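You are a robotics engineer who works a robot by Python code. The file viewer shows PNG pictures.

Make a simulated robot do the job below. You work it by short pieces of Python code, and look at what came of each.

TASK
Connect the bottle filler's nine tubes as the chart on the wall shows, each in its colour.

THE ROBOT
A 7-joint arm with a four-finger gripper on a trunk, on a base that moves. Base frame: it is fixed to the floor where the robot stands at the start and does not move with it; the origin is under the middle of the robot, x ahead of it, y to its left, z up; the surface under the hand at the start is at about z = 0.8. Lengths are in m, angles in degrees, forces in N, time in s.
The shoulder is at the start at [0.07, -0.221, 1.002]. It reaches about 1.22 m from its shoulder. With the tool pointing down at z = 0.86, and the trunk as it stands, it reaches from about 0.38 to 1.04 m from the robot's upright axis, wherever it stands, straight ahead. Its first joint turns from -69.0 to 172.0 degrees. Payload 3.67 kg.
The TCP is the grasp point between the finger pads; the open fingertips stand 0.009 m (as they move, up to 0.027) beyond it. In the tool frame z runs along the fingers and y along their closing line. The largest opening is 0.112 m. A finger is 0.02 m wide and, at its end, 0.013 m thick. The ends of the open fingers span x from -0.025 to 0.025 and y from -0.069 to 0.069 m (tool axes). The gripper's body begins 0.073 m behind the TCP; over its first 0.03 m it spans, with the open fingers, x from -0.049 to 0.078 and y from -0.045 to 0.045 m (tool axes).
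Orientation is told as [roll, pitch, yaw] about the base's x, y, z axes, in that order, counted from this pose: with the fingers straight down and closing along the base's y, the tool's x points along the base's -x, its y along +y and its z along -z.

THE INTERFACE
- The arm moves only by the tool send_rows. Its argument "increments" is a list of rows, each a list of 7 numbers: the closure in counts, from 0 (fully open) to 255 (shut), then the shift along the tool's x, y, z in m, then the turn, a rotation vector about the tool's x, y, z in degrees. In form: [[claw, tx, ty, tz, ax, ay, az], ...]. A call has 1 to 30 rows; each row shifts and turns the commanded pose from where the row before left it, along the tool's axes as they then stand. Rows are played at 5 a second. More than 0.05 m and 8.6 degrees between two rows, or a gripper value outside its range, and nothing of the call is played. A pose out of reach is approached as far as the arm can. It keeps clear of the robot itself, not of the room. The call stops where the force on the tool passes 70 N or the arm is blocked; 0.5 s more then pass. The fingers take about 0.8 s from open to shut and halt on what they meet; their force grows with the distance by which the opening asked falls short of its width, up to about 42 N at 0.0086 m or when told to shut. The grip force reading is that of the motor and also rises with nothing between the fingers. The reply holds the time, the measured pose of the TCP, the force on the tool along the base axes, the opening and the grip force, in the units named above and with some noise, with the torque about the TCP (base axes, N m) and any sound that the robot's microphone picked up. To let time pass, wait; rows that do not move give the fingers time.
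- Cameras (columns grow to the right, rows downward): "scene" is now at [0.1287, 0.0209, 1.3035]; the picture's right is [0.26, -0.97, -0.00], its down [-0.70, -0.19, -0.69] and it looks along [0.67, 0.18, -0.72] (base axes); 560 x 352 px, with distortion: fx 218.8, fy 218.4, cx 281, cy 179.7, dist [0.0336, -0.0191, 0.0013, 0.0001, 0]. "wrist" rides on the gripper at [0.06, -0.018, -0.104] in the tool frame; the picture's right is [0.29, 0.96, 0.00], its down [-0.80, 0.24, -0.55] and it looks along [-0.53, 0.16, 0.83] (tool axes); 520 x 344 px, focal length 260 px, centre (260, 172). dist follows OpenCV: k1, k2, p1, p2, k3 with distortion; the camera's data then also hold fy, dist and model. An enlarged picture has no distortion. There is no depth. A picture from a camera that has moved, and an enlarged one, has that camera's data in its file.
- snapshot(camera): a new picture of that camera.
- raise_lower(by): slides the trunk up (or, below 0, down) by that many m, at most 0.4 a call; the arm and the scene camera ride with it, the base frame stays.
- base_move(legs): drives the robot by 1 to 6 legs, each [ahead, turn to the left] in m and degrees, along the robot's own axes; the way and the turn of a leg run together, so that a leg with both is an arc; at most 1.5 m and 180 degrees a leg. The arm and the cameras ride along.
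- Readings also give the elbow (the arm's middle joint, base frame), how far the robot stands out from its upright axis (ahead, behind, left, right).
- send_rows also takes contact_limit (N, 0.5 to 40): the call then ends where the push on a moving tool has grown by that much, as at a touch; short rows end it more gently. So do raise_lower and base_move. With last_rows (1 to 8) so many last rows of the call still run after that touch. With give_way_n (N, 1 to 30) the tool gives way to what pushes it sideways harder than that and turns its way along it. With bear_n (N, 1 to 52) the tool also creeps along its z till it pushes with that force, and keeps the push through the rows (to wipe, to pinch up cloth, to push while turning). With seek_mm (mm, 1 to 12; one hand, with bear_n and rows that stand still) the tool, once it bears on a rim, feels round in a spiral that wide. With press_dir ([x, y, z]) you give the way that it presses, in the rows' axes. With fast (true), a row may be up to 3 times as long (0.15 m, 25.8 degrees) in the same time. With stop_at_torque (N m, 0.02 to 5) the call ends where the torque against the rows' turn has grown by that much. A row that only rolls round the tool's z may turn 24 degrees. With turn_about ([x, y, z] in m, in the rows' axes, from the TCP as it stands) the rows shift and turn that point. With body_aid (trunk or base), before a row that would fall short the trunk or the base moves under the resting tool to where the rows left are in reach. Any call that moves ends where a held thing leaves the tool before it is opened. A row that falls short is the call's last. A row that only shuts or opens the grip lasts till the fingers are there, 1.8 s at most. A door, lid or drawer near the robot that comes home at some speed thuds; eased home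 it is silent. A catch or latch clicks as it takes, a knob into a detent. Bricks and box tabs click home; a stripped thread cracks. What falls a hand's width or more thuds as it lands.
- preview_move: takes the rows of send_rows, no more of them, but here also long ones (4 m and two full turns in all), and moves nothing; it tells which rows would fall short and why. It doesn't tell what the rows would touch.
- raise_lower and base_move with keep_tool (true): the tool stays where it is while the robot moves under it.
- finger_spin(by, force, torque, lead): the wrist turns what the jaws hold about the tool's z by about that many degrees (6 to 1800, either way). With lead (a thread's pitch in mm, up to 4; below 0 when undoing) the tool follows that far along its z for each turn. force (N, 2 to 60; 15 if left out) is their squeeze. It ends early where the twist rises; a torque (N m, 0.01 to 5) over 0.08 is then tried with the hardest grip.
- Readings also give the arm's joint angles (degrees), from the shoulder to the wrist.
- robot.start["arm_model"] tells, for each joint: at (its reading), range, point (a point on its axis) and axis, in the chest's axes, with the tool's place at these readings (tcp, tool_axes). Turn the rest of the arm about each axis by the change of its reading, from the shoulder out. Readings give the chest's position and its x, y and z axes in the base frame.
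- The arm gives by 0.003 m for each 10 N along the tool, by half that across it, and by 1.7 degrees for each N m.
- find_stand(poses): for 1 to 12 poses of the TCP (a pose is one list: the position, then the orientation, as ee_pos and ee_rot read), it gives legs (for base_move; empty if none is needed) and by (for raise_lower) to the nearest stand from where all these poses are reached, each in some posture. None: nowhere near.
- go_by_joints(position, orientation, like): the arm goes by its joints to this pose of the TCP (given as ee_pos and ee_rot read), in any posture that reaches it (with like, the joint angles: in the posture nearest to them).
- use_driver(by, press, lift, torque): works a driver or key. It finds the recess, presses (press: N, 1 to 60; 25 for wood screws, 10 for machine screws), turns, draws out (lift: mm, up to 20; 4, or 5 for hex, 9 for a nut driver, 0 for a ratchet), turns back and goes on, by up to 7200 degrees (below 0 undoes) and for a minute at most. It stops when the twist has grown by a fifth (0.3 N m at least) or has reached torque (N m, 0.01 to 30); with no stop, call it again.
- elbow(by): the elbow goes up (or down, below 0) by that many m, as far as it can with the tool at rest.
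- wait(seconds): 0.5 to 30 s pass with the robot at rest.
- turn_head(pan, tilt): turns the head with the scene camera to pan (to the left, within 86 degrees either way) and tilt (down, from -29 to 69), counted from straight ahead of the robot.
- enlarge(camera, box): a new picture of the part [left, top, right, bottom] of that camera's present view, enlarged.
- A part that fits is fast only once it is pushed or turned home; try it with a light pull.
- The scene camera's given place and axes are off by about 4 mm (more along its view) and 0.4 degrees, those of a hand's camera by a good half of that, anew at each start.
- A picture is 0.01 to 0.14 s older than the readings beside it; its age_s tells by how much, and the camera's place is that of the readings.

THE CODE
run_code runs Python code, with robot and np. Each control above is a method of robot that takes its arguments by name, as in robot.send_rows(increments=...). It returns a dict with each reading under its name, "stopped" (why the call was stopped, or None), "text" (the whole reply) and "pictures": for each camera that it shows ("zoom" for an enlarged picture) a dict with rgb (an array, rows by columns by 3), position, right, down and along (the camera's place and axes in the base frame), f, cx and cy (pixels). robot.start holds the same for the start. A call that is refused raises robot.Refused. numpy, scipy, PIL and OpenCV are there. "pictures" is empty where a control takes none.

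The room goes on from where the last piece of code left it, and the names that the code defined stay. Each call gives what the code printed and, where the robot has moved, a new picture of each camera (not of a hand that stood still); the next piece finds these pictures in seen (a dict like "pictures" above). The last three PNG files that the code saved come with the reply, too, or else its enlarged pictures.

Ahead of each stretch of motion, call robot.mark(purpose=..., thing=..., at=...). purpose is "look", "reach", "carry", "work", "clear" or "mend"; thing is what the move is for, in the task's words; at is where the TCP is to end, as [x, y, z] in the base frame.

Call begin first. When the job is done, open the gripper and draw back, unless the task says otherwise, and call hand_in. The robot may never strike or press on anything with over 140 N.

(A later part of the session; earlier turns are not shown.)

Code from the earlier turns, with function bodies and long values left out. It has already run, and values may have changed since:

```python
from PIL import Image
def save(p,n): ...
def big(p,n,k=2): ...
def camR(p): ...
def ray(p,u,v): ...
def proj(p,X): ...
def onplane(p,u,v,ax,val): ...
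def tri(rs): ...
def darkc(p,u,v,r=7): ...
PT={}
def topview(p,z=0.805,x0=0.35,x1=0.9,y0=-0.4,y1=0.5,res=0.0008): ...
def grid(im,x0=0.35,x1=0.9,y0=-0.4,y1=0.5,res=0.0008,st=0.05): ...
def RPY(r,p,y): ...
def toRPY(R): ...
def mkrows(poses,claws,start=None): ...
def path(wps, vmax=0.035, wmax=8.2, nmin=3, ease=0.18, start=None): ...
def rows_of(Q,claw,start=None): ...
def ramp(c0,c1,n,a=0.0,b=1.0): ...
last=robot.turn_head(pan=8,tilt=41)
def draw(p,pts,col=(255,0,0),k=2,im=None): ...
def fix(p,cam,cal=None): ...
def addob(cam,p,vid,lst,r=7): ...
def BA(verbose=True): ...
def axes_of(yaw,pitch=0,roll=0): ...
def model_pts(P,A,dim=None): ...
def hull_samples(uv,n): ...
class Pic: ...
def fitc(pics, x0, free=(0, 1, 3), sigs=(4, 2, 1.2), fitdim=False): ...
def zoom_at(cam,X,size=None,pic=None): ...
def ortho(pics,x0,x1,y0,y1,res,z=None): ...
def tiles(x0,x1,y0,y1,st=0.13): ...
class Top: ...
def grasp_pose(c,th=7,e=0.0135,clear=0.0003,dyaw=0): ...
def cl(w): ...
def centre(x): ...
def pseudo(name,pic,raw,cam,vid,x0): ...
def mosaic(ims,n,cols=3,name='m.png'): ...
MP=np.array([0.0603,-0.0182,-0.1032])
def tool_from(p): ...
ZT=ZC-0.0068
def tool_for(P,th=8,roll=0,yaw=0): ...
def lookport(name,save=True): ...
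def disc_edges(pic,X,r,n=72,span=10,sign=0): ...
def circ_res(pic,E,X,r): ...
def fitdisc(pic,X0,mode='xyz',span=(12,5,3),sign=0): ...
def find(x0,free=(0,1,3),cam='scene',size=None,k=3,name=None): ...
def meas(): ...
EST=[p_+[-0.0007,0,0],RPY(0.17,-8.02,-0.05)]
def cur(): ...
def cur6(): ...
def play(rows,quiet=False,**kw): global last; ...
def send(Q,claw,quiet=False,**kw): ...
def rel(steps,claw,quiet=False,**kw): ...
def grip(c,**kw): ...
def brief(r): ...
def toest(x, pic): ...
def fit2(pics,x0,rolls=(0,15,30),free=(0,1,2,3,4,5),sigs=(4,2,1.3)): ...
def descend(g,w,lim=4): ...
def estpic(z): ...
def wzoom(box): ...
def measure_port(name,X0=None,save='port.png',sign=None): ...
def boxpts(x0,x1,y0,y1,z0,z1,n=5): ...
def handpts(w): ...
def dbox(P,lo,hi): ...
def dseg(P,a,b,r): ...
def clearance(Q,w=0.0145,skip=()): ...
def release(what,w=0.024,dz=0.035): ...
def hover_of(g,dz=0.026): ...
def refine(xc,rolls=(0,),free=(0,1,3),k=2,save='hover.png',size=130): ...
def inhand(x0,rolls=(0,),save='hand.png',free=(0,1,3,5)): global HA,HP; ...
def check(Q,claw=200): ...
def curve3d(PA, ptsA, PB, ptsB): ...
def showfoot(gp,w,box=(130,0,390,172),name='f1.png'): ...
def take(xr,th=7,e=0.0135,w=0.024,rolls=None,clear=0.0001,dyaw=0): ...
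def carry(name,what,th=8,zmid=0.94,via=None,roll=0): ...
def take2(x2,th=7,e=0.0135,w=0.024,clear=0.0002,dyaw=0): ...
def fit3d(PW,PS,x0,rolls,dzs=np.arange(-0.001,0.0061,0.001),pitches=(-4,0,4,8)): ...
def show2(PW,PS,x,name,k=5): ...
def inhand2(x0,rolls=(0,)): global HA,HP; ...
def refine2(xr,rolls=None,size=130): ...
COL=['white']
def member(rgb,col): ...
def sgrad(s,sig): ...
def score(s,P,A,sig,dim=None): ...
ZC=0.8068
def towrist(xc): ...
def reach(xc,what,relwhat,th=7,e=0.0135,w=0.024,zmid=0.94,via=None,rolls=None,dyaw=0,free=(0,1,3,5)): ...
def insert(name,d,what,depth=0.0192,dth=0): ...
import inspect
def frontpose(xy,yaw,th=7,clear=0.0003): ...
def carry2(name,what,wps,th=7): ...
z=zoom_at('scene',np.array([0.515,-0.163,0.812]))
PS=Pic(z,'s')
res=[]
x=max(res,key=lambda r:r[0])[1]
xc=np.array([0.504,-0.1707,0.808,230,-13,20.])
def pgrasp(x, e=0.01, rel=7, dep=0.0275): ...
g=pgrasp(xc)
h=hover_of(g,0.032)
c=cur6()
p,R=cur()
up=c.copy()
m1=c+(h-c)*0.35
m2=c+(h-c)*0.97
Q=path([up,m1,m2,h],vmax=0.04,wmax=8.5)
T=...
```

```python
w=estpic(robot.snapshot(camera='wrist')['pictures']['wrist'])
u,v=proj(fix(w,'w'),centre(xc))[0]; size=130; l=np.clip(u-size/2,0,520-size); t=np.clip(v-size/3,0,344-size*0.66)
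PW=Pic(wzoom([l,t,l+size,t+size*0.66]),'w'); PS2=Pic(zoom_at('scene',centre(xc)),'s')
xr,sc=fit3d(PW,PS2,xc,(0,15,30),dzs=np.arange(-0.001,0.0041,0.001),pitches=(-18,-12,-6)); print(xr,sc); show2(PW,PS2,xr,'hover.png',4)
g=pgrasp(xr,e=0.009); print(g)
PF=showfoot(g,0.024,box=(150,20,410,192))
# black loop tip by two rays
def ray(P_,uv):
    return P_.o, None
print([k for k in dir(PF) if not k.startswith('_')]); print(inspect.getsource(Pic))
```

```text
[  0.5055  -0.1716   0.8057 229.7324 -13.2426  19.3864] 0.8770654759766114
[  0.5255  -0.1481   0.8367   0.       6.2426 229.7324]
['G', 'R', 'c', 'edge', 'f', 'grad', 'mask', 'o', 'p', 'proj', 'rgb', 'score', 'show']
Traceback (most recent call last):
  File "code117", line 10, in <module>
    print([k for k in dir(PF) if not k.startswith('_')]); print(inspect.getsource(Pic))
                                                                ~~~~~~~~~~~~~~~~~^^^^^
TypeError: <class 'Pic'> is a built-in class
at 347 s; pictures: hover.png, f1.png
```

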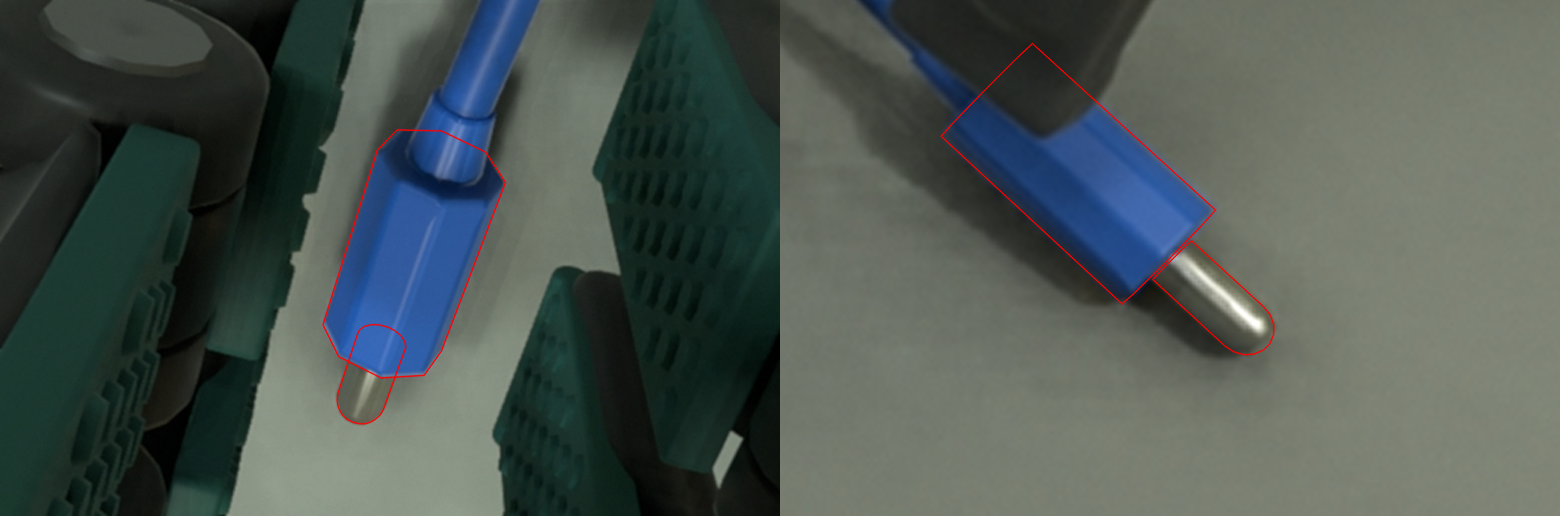

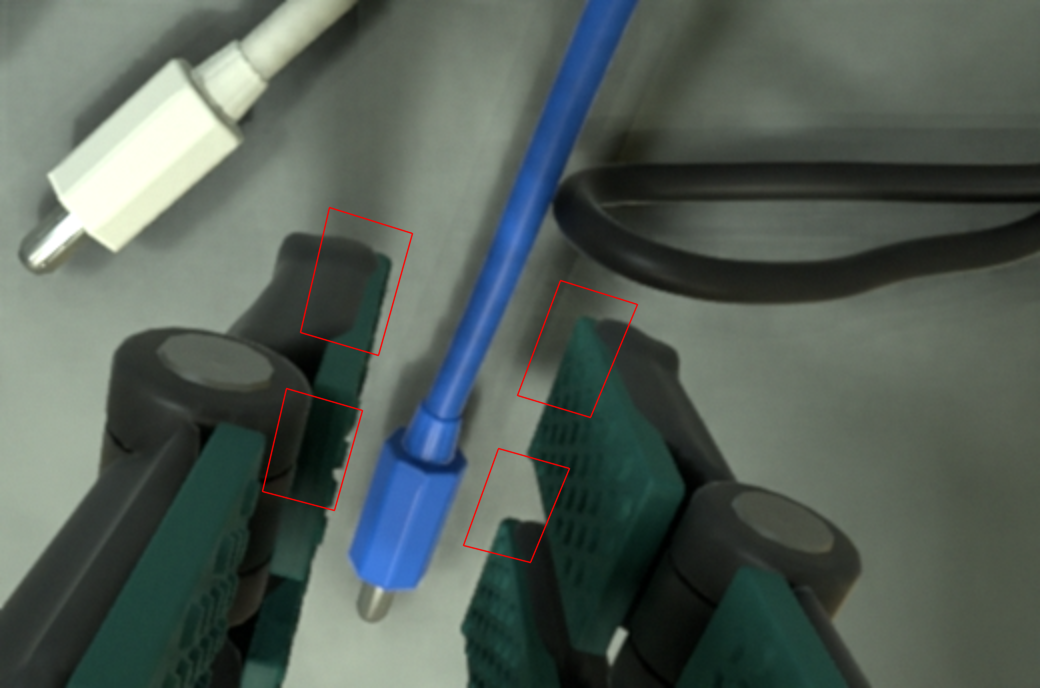

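```python
xr[2]=0.8068; xr[:2]=[0.5052,-0.1714]
g=pgrasp(xr,e=0.0085,dep=0.0235); print(g)
descend(g,0.024); dz=meas()[0][2]-g[2]; print('over aim',dz*1e3)
if dz<0.003:
    grip(255)
    x=inhand(xr,rolls=(0,10,20,30))
```

```text
[  0.5251  -0.1479   0.8338   0.       6.2426 229.7324]
stopped: None | clock=349.7 ee_pos=[0.5236, -0.1474, 0.8337] ee_rot=[0.1, 6.3, -130.2] contact_force=[0.4, 0.8, 0.2] ft_torque=[0.02, 0.0, -0.02] width=0.0238 finger_force=0.0 joint angles=[108.6, 55.2, 77.1, 136.0, -84.1, -78.8, -150.2]
  dp [-1.7  0.9  0.6] dR [-0.01 -0.08  0.04]
over aim 0.5636445671987067
stopped: None | clock=350.2 ee_pos=[0.5238, -0.1478, 0.8335] ee_rot=[0.1, 6.3, -130.2] contact_force=[0.5, -1.4, -0.2] ft_torque=[0.03, 0.04, -0.02] width=0.0152 finger_force=41.9 joint angles=[108.6, 55.3, 77.1, 135.9, -84.1, -78.8, -150.3]
  > mean force: [0.05, 0.1, -0.03]
  dp [-0.5 -0.   0. ] dR [ 0.01 -0.05  0.03]
in hand [-32.1  -0.6  24. ] axis [-0.993  0.005  0.121] roll 19.0 score 0.28
at 350 s; pictures: scene, wrist, hand.png
```

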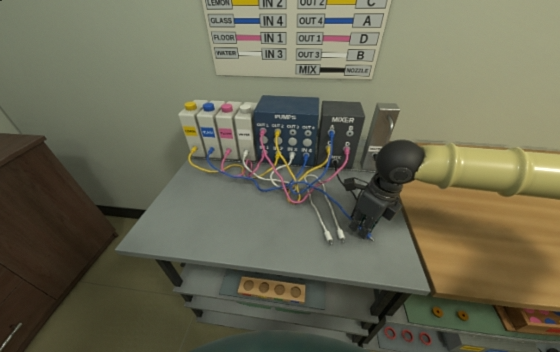

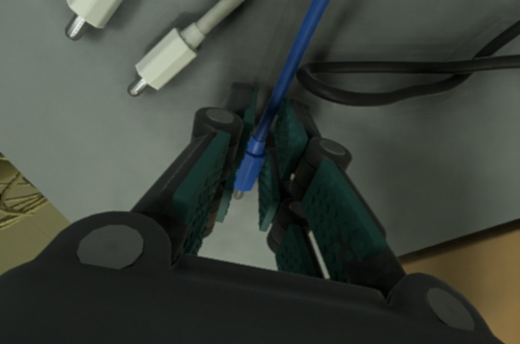

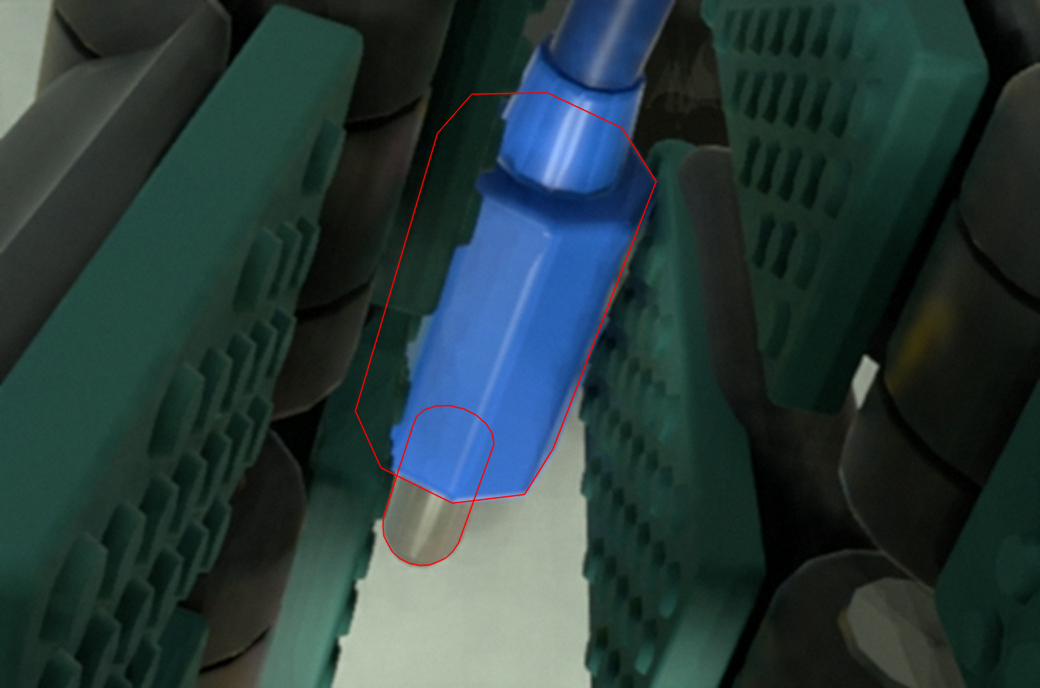

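```python
c=cur6()
X,tip=carry2('OUT4','blue tube to OUT 4',[c+[-0.003,0.003,0.035,0,-1,-8],[0.50,-0.10,0.935,0,0,185],[0.51,0.0,0.985,0,-5,115],[0.605,0.035,0.995,0,-7,48]])
z=zoom_at('scene',np.array([0.68,0.0,0.88]),size=150); big(z,'s.png',2)
```

```text
seated: clear mm {'pump/mixer': 6}
29 rows: every row is in reach
clear mm {}
stopped: None | clock=356.5 ee_pos=[0.744, 0.0173, 0.9664] ee_rot=[0.2, -6.9, -0.1] contact_force=[-0.1, -0.7, -0.7] ft_torque=[0.05, -0.02, 0.02] width=0.0152 finger_force=42.4 joint angles=[135.7, 16.5, 49.8, 97.6, -52.2, -63.6, 58.3]
  dp [ 1.  -1.6  1.1] dR [ 0.16  0.09 -0.08]
elbow [0.4395, -0.3445, 1.3468]
OUT4 port [0.8026 0.0195 0.9441] d [ 0.   0.9 -1. ] radii [11.44  3.88] n 61 | port-tip mm [11.4  1.8 -1.6] axis [1.    0.005 0.   ]
at 356 s; pictures: scene, wrist, port.png, s.png
```

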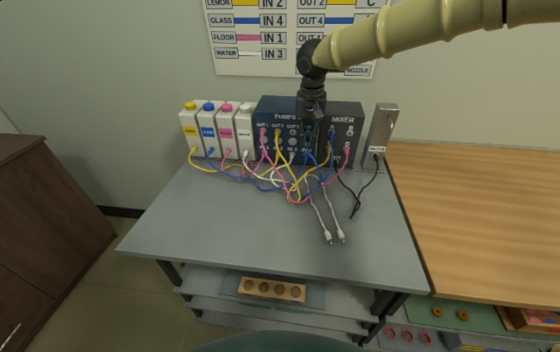

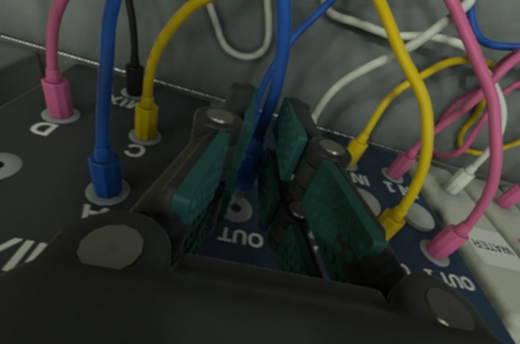

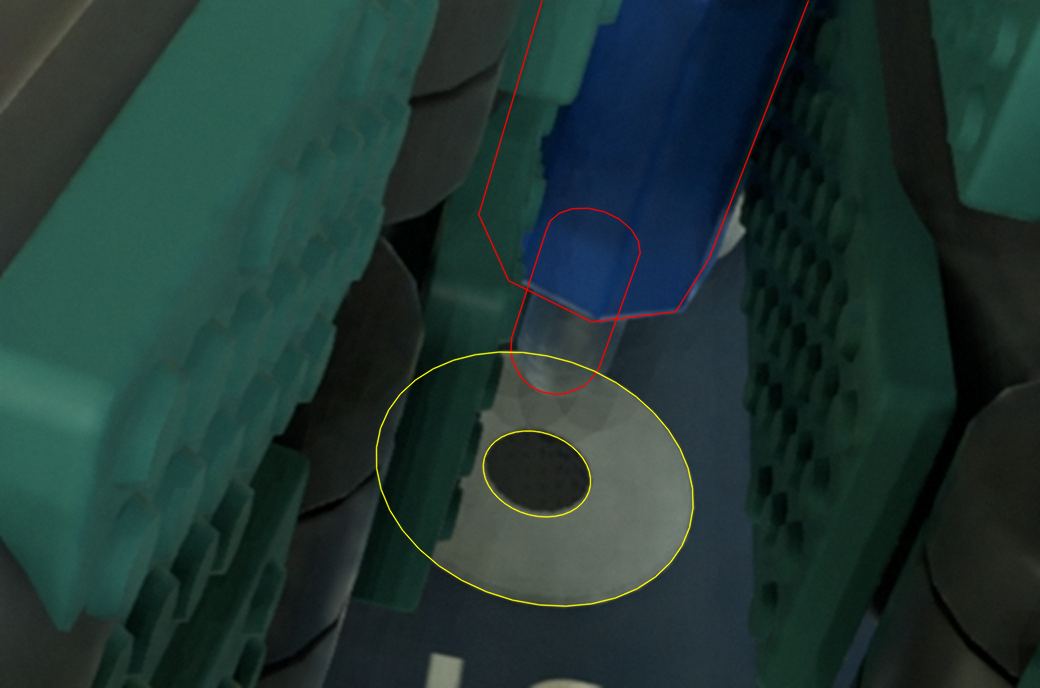

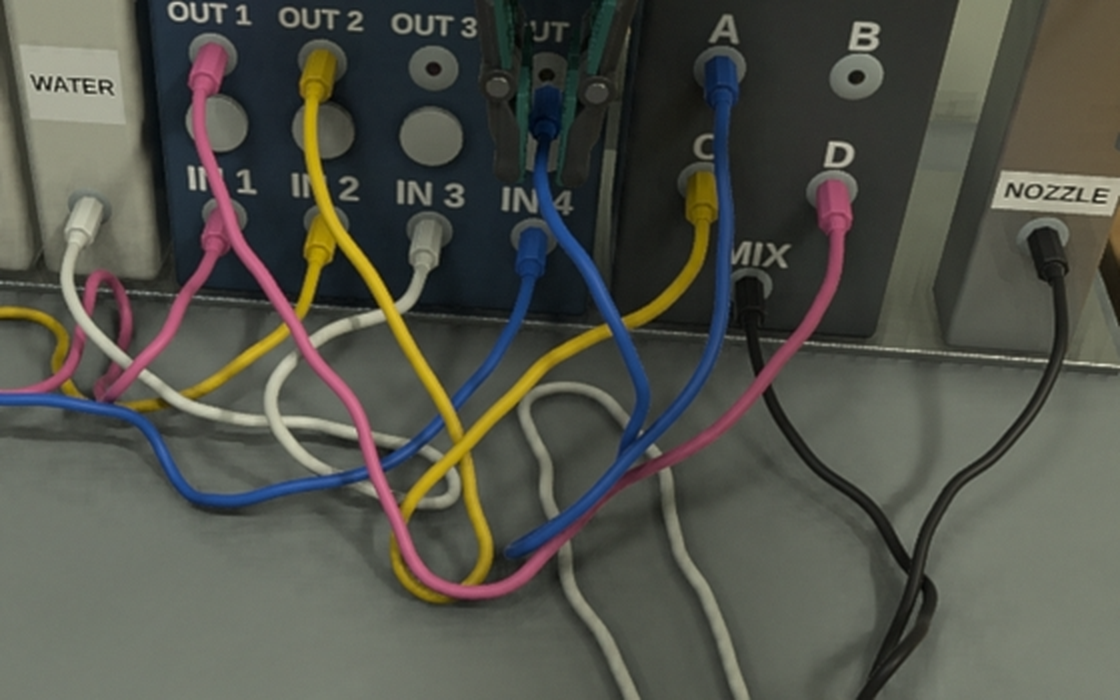

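```python
cam=EST[0]+EST[1]@MP; X2=cam+(X-cam)*(11.41/11.44)
ok=insert('OUT4',X2-tip+[0,-0.0004,0],'blue tube into OUT 4',depth=0.0188)
COL[0]='white'
xa,im1=find([0.481,-0.064,ZC,198],free=(0,1,3,5)); xb,im2=find([0.491,-0.098,ZC,190],free=(0,1,3,5)); mosaic([im1,im2],2,cols=2)
T=Top(0.40,0.80,-0.24,0.14)
for xx in (xa,): T.foot(grasp_pose(np.r_[xx[:4],0,0],th=7,e=0.009),0.022)
T.save()
```

```text
stopped: None | clock=359.0 ee_pos=[0.77, 0.0195, 0.9651] ee_rot=[0.1, -6.7, -0.2] contact_force=[-11.9, -2.4, 0.6] ft_torque=[-0.03, 0.17, -0.09] width=0.0148 finger_force=41.7 joint angles=[134.2, 15.2, 49.3, 93.5, -51.4, -64.4, 56.1]
  > heard: snap
  dp [-4.  -0.6  1. ] dR [ 0.08  0.28 -0.21]
snap True push 11.9 went [25.8  0.7 -0.4]
stopped: None | clock=359.9 ee_pos=[0.7697, 0.0194, 0.9646] ee_rot=[0.1, -7.3, -0.1] contact_force=[6.5, 0.1, -0.6] ft_torque=[-0.02, -0.11, -0.05] width=0.0148 finger_force=41.4 joint angles=[134.6, 15.3, 49.1, 94.2, -51.8, -63.7, 56.4]
  > mean force: [5.84, -0.69, 0.14]
  dp [ 1.6 -0.3  0.3] dR [ 0.12 -0.32 -0.11]
after pull: went [25.4  1.1 -1. ] expected 24.5
 [  0.478   -0.0644   0.8068 199.4137   0.       2.2626] 0.55
 [  0.4881  -0.0971   0.8068 193.2583   0.      44.034 ] 0.54
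at 360 s; pictures: scene, wrist, m.png, top.png
```

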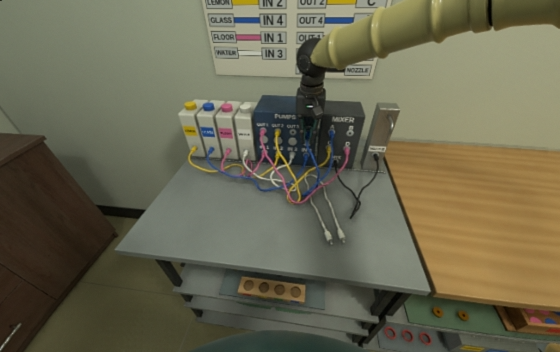

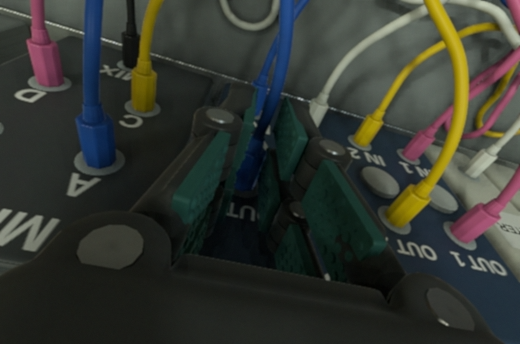

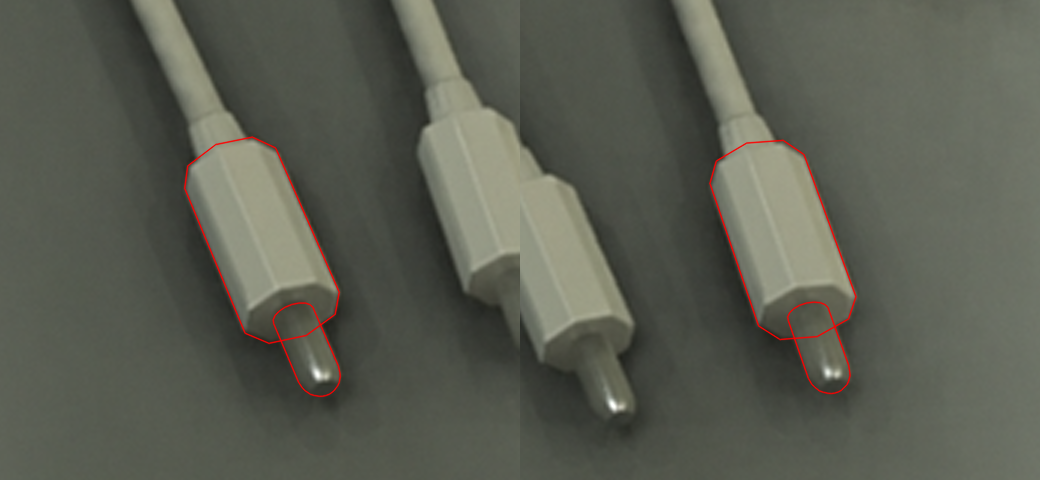

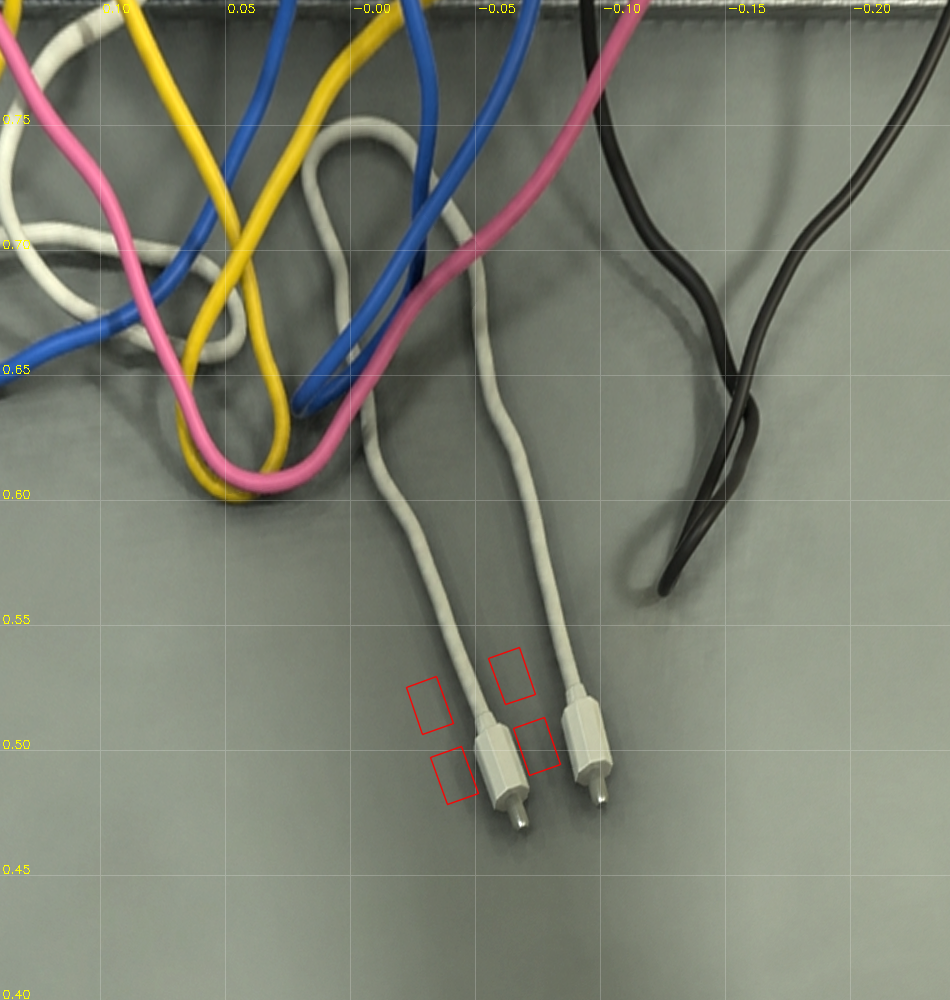

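```python
xc=xa
g=grasp_pose(np.r_[xc[:4],0,0],th=7,e=0.009); h=hover_of(g); c=cur6()
m1=c+(h-c)*0.35; m1[2]=1.015; m1[5]=c[5]+(h[5]-c[5])*0.27
m2=c+(h-c)*0.97; m2[2]=0.92; m2[5]=c[5]+(h[5]-c[5])*0.8
xr=reach(xc,'white tube, first coupler','blue tube at OUT 4',th=7,e=0.009,w=0.022,via=[m1,m2])
g=grasp_pose(np.r_[xr[:4],0,0],th=7,e=0.009); showfoot(g,0.022)
T=Top(0.40,0.66,-0.18,0.06); T.foot(g,0.022); T.save()
```

```text
26 rows: every row is in reach
clear mm {}
stopped: None | clock=366.9 ee_pos=[0.5114, -0.0521, 0.8558] ee_rot=[0.2, -7.0, -160.7] contact_force=[0.7, -0.3, 0.6] ft_torque=[-0.04, -0.01, -0.01] width=0.0224 finger_force=0.0 joint angles=[112.9, 37.6, 75.2, 127.8, -69.2, -81.8, -113.9]
  dp [-1.3  0.3  0.2] dR [-0.18  0.04 -0.08]
elbow [0.4748, -0.5121, 1.1613]
wrist fit [  0.4793  -0.0651   0.8078 199.5776   0.       0.4016] 0.51 d mm [ 1.3 -0.7  0. ] dyaw 0.2
at 367 s; pictures: scene, wrist, hover.png, f1.png, top.png
```

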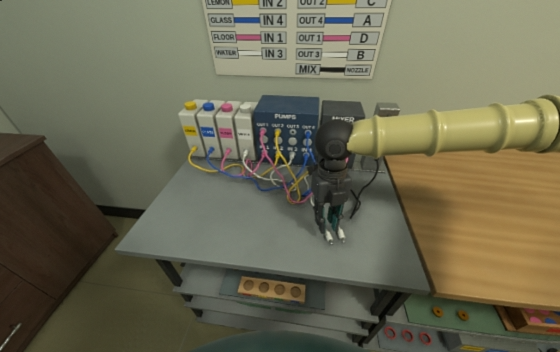

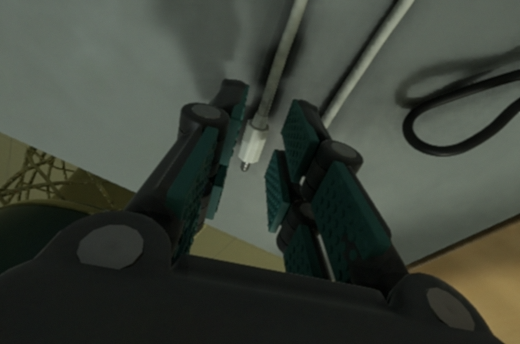

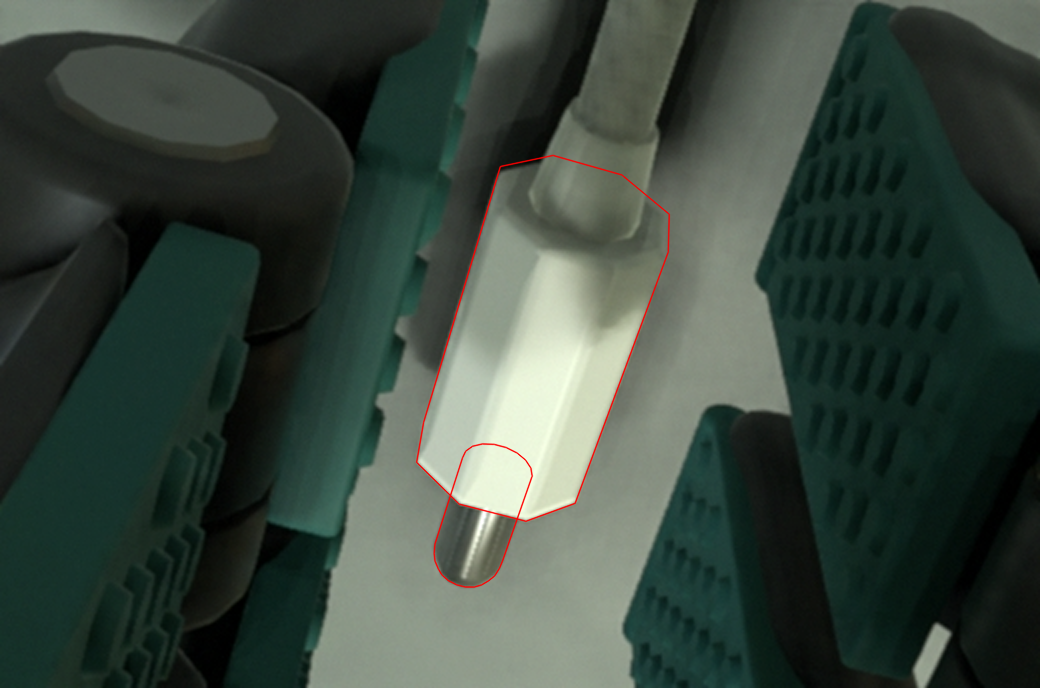

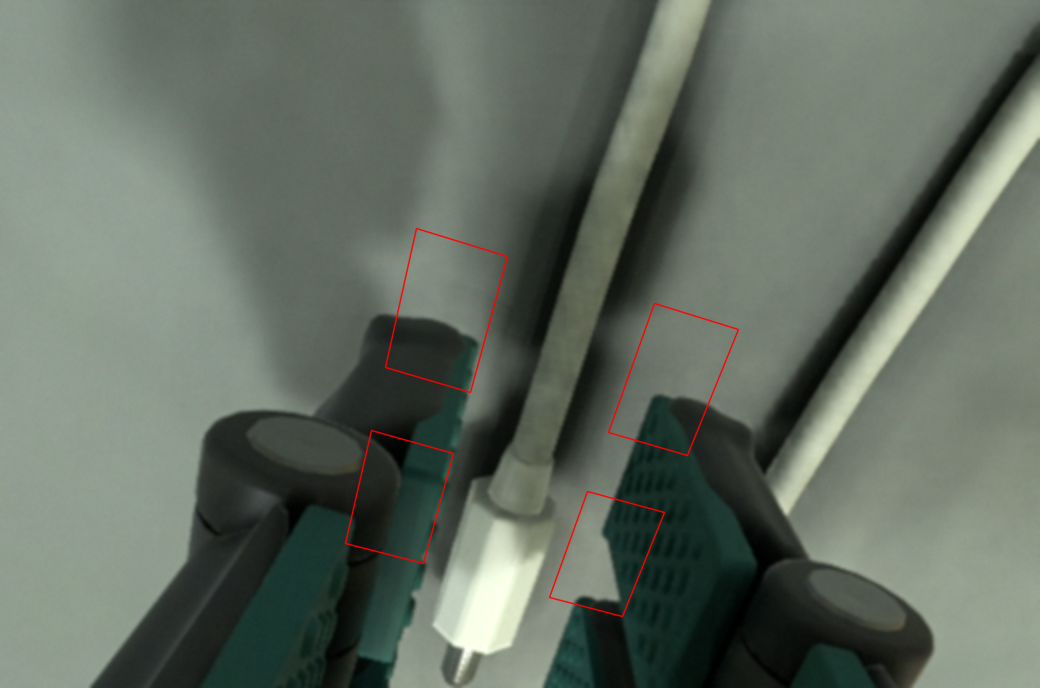

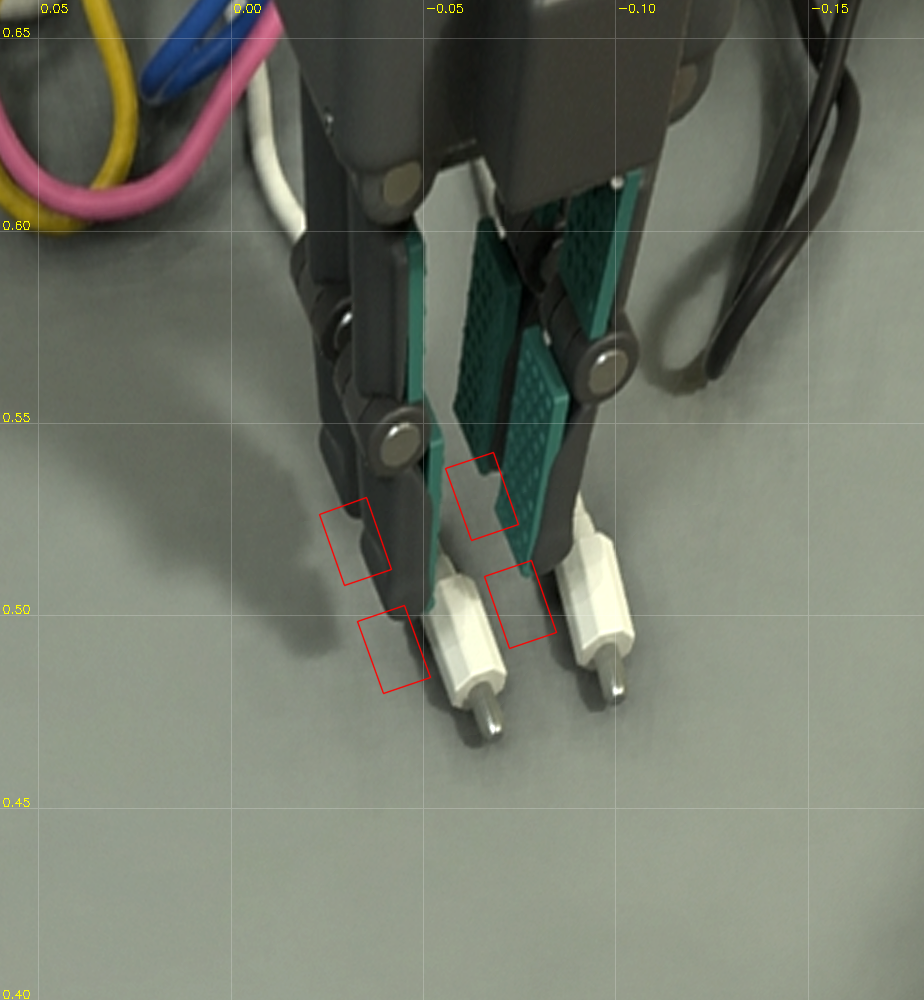

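```python
xr[2]=0.8074; xr[4]=0; xr[1]+=0.0005
x=take(xr,e=0.009,w=0.022)
clearance(tool_for(PT['B']+[0.001,0,0],th=7)); print(cur6())
```

```text
stopped: None | clock=368.6 ee_pos=[0.5142, -0.0535, 0.8316] ee_rot=[0.1, -7.1, -160.4] contact_force=[-0.2, 0.2, 0.1] ft_torque=[-0.01, 0.02, -0.01] width=0.0224 finger_force=0.1 joint angles=[110.9, 37.6, 74.0, 128.1, -72.1, -80.6, -114.0]
  dp [-0.2 -0.5  1. ] dR [-0.11  0.03  0.07]
height over aim mm 1.0
stopped: None | clock=369.1 ee_pos=[0.5133, -0.051, 0.8302] ee_rot=[0.0, -7.1, -160.4] contact_force=[0.3, -1.1, 0.7] ft_torque=[-0.02, 0.01, -0.02] width=0.0141 finger_force=41.9 joint angles=[110.9, 37.5, 74.0, 128.1, -72.1, -80.6, -113.9]
  > mean force: [-0.18, -0.01, 0.35]
  dp [-0.8  1.1  0.2] dR [0.   0.08 0.01]
in hand [-33.5  -0.6  27.4] axis [-0.992  0.003  0.122] roll 1.0 score 0.35
clear mm {'pump/mixer': 8}
[  0.5137  -0.0518   0.8304   0.0168  -7.034  199.5936]
at 369 s; pictures: scene, wrist, hand.png
```

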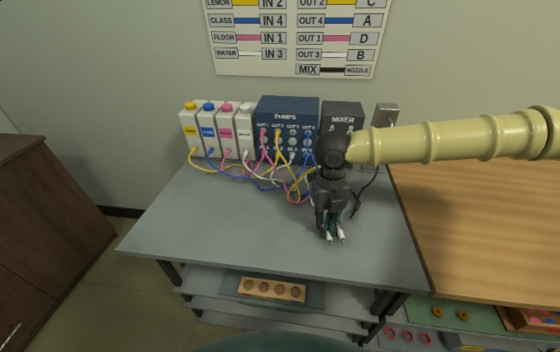

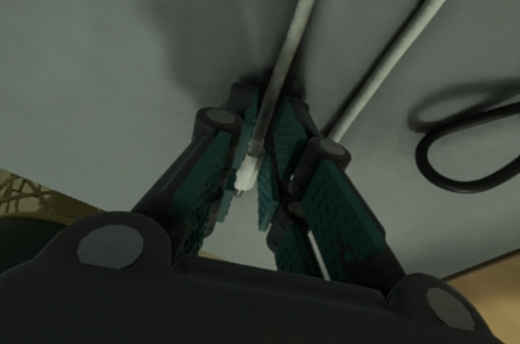

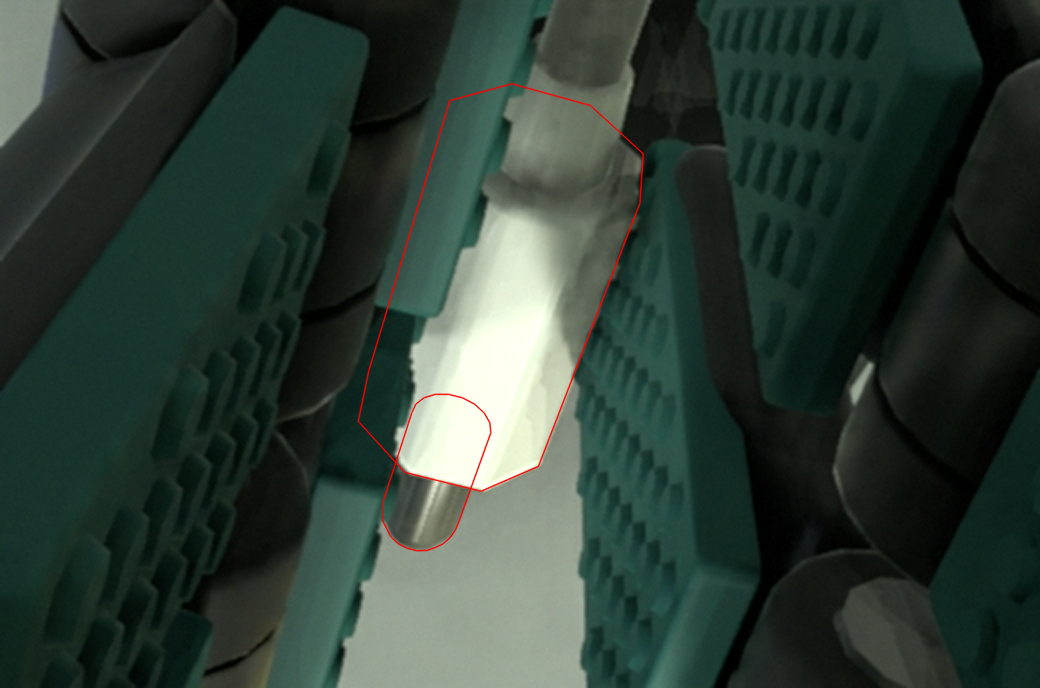

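```python
c=cur6()
X,tip=carry2('B','white tube to B',[c+[-0.012,-0.002,0.035,0,0,-8],[0.485,-0.085,0.94,0,-7,135],[0.60,-0.112,0.995,0,-7,56]])
T=Top(0.34,0.84,-0.30,0.2); T.save()
```

```text
seated: clear mm {'pump/mixer': 8}
25 rows: every row is in reach
clear mm {}
stopped: None | clock=374.6 ee_pos=[0.7395, -0.1179, 0.9777] ee_rot=[0.3, -7.1, 0.1] contact_force=[-0.1, -0.5, -0.2] ft_torque=[-0.01, 0.0, 0.01] width=0.0141 finger_force=42.2 joint angles=[135.4, 31.9, 51.2, 103.2, -60.6, -69.4, 54.5]
  dp [-1.4  0.2  1. ] dR [ 0.21 -0.12  0.13]
elbow [0.4047, -0.4713, 1.3076]
B port [ 0.8024 -0.1181  0.954 ] d [0.  0.2 0.8] radii [11.47  3.98] n 50 | port-tip mm [12.8 -0.1  0.2] axis [ 1.     0.003 -0.   ]
at 375 s; pictures: scene, wrist, port.png, top.png
```

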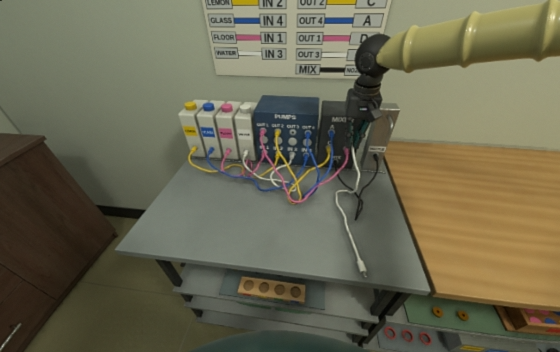

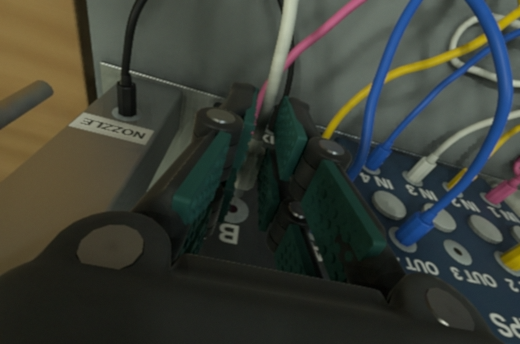

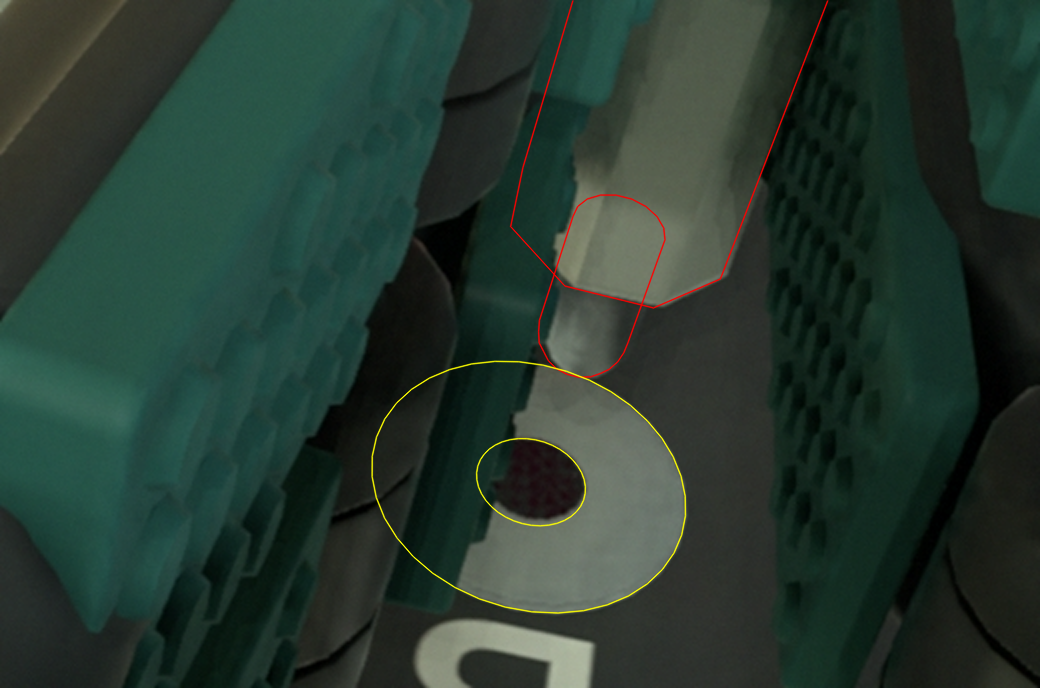

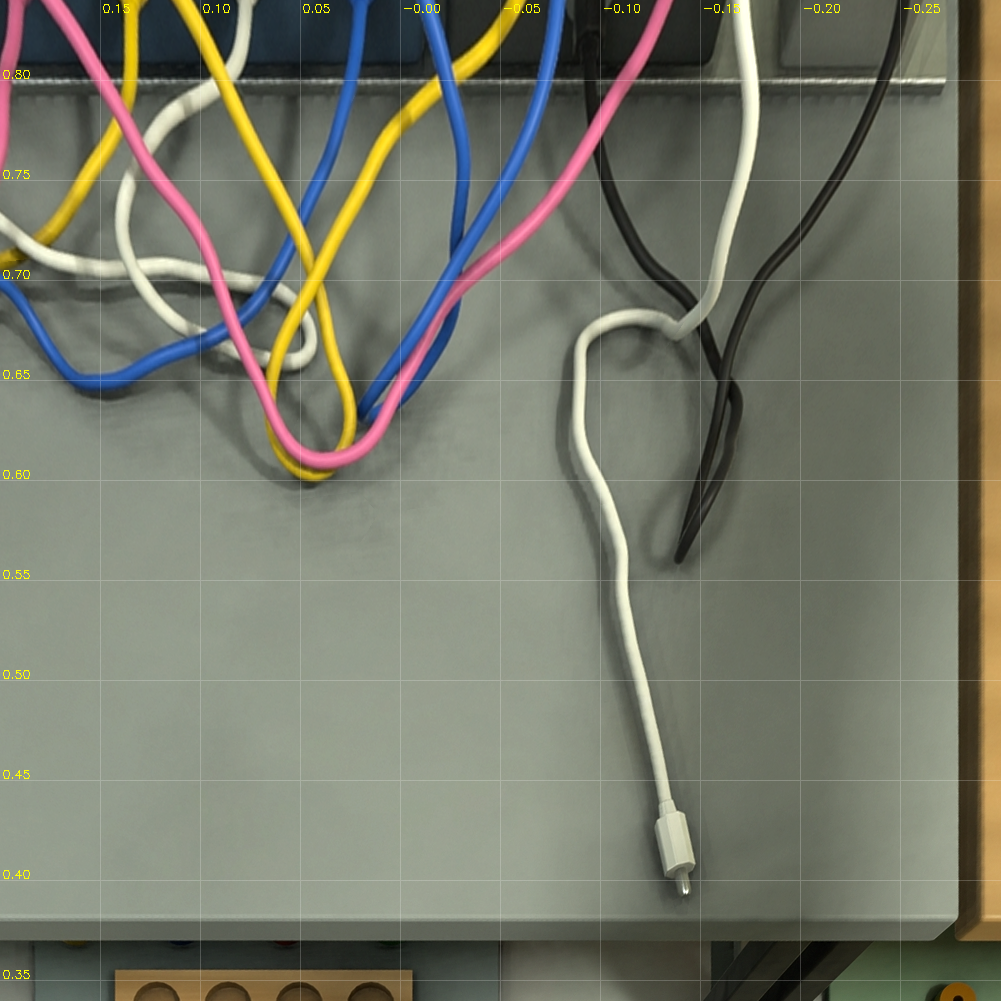

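```python
cam=EST[0]+EST[1]@MP; X2=cam+(X-cam)*(11.42/11.47)
ok=insert('B',X2-tip+[0,-0.0002,0],'white tube into B',depth=0.0188)
T=Top(0.34,0.70,-0.28,0.1); T.save()
xc,im=find([0.405,-0.140,ZC,192],free=(0,1,3,5)); Image.fromarray(im).save('c.png')
```

```text
stopped: None | clock=377.0 ee_pos=[0.7655, -0.119, 0.978] ee_rot=[0.0, -6.3, 0.3] contact_force=[-17.5, -1.1, -0.4] ft_torque=[0.02, 0.38, -0.08] width=0.0141 finger_force=41.4 joint angles=[133.5, 30.4, 51.6, 98.5, -59.6, -70.7, 51.7]
  > heard: snap
  dp [-4.7 -0.7  0.3] dR [0.02 0.75 0.21]
snap True push 17.5 went [26.4 -1.1  1. ]
stopped: None | clock=377.9 ee_pos=[0.7658, -0.1187, 0.9759] ee_rot=[0.1, -7.2, 0.2] contact_force=[5.7, -0.8, -0.8] ft_torque=[0.01, -0.12, 0.03] width=0.0141 finger_force=41.8 joint angles=[134.1, 30.7, 51.3, 99.5, -60.2, -69.7, 52.3]
  > mean force: [4.66, 0.05, -0.76]
  dp [ 2.4 -0.4 -0.9] dR [ 0.11 -0.19  0.15]
after pull: went [25.6 -0.8 -0.2] expected 25.7
 [  0.403   -0.1385   0.8068 191.2999   0.      12.6886] 0.56
at 378 s; pictures: scene, wrist, top.png, c.png
```

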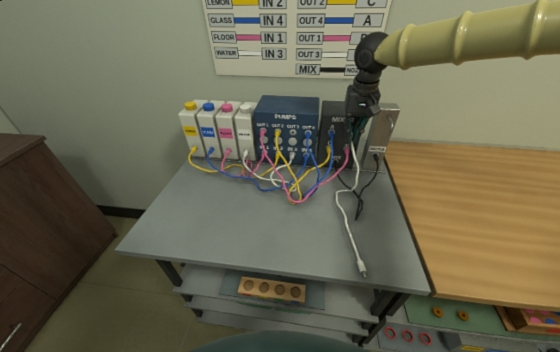

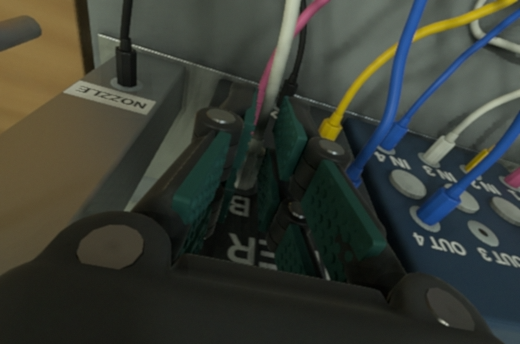

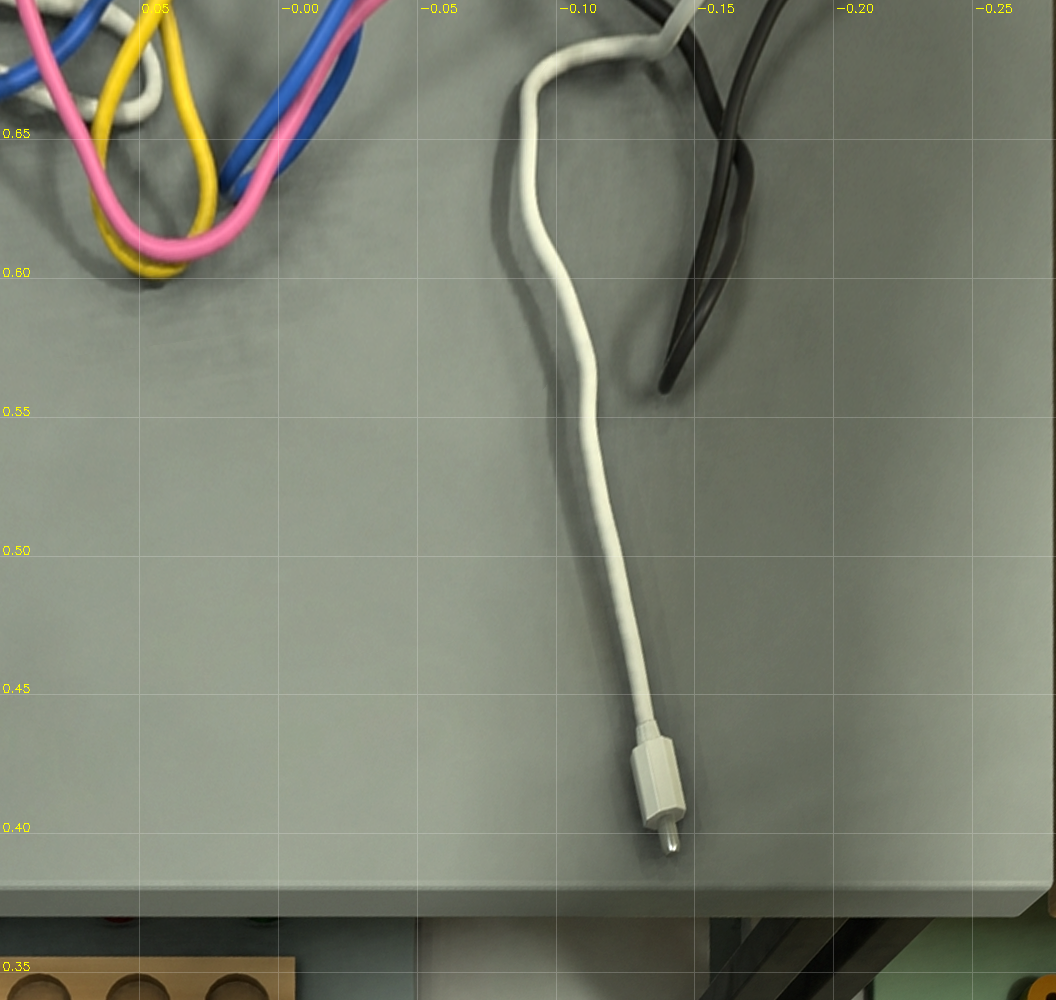

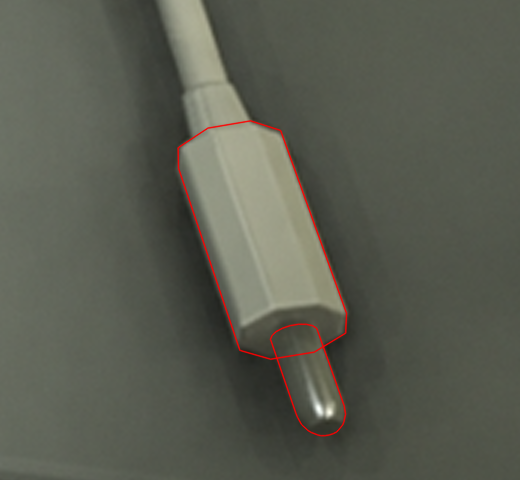

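```python
g=grasp_pose(np.r_[xc[:4],0,0],th=7,e=0.009); h=hover_of(g); c=cur6()
m1=c+(h-c)*0.3; m1[2]=1.015; m1[5]=c[5]+(h[5]-c[5])*0.25
m2=c+(h-c)*0.92; m2[2]=0.92; m2[5]=c[5]+(h[5]-c[5])*0.8
xr=reach(xc,'white tube, second coupler','white tube at B',th=7,e=0.009,w=0.024,via=[m1,m2])
x2=refine2(xr)
```

```text
25 rows: every row is in reach
clear mm {}
stopped: None | clock=385.1 ee_pos=[0.4367, -0.1331, 0.8564] ee_rot=[0.1, -7.1, -168.9] contact_force=[0.4, -0.4, 0.5] ft_torque=[0.01, -0.02, -0.01] width=0.0239 finger_force=0.0 joint angles=[116.7, 49.9, 73.1, 140.2, -69.1, -81.8, -105.8]
  dp [-3.5 -0.8  0.8] dR [-0.11  0.07 -0.17]
elbow [0.398, -0.5967, 1.1537]
wrist fit [  0.4034  -0.1381   0.8078 191.6862   0.       6.8407] 0.55 d mm [0.4 0.4 0. ] dyaw 0.4
two-camera fit [  0.4029  -0.1383   0.807  191.7877  -0.5192   7.6322] 0.99
at 385 s; pictures: scene, wrist, hover.png
```

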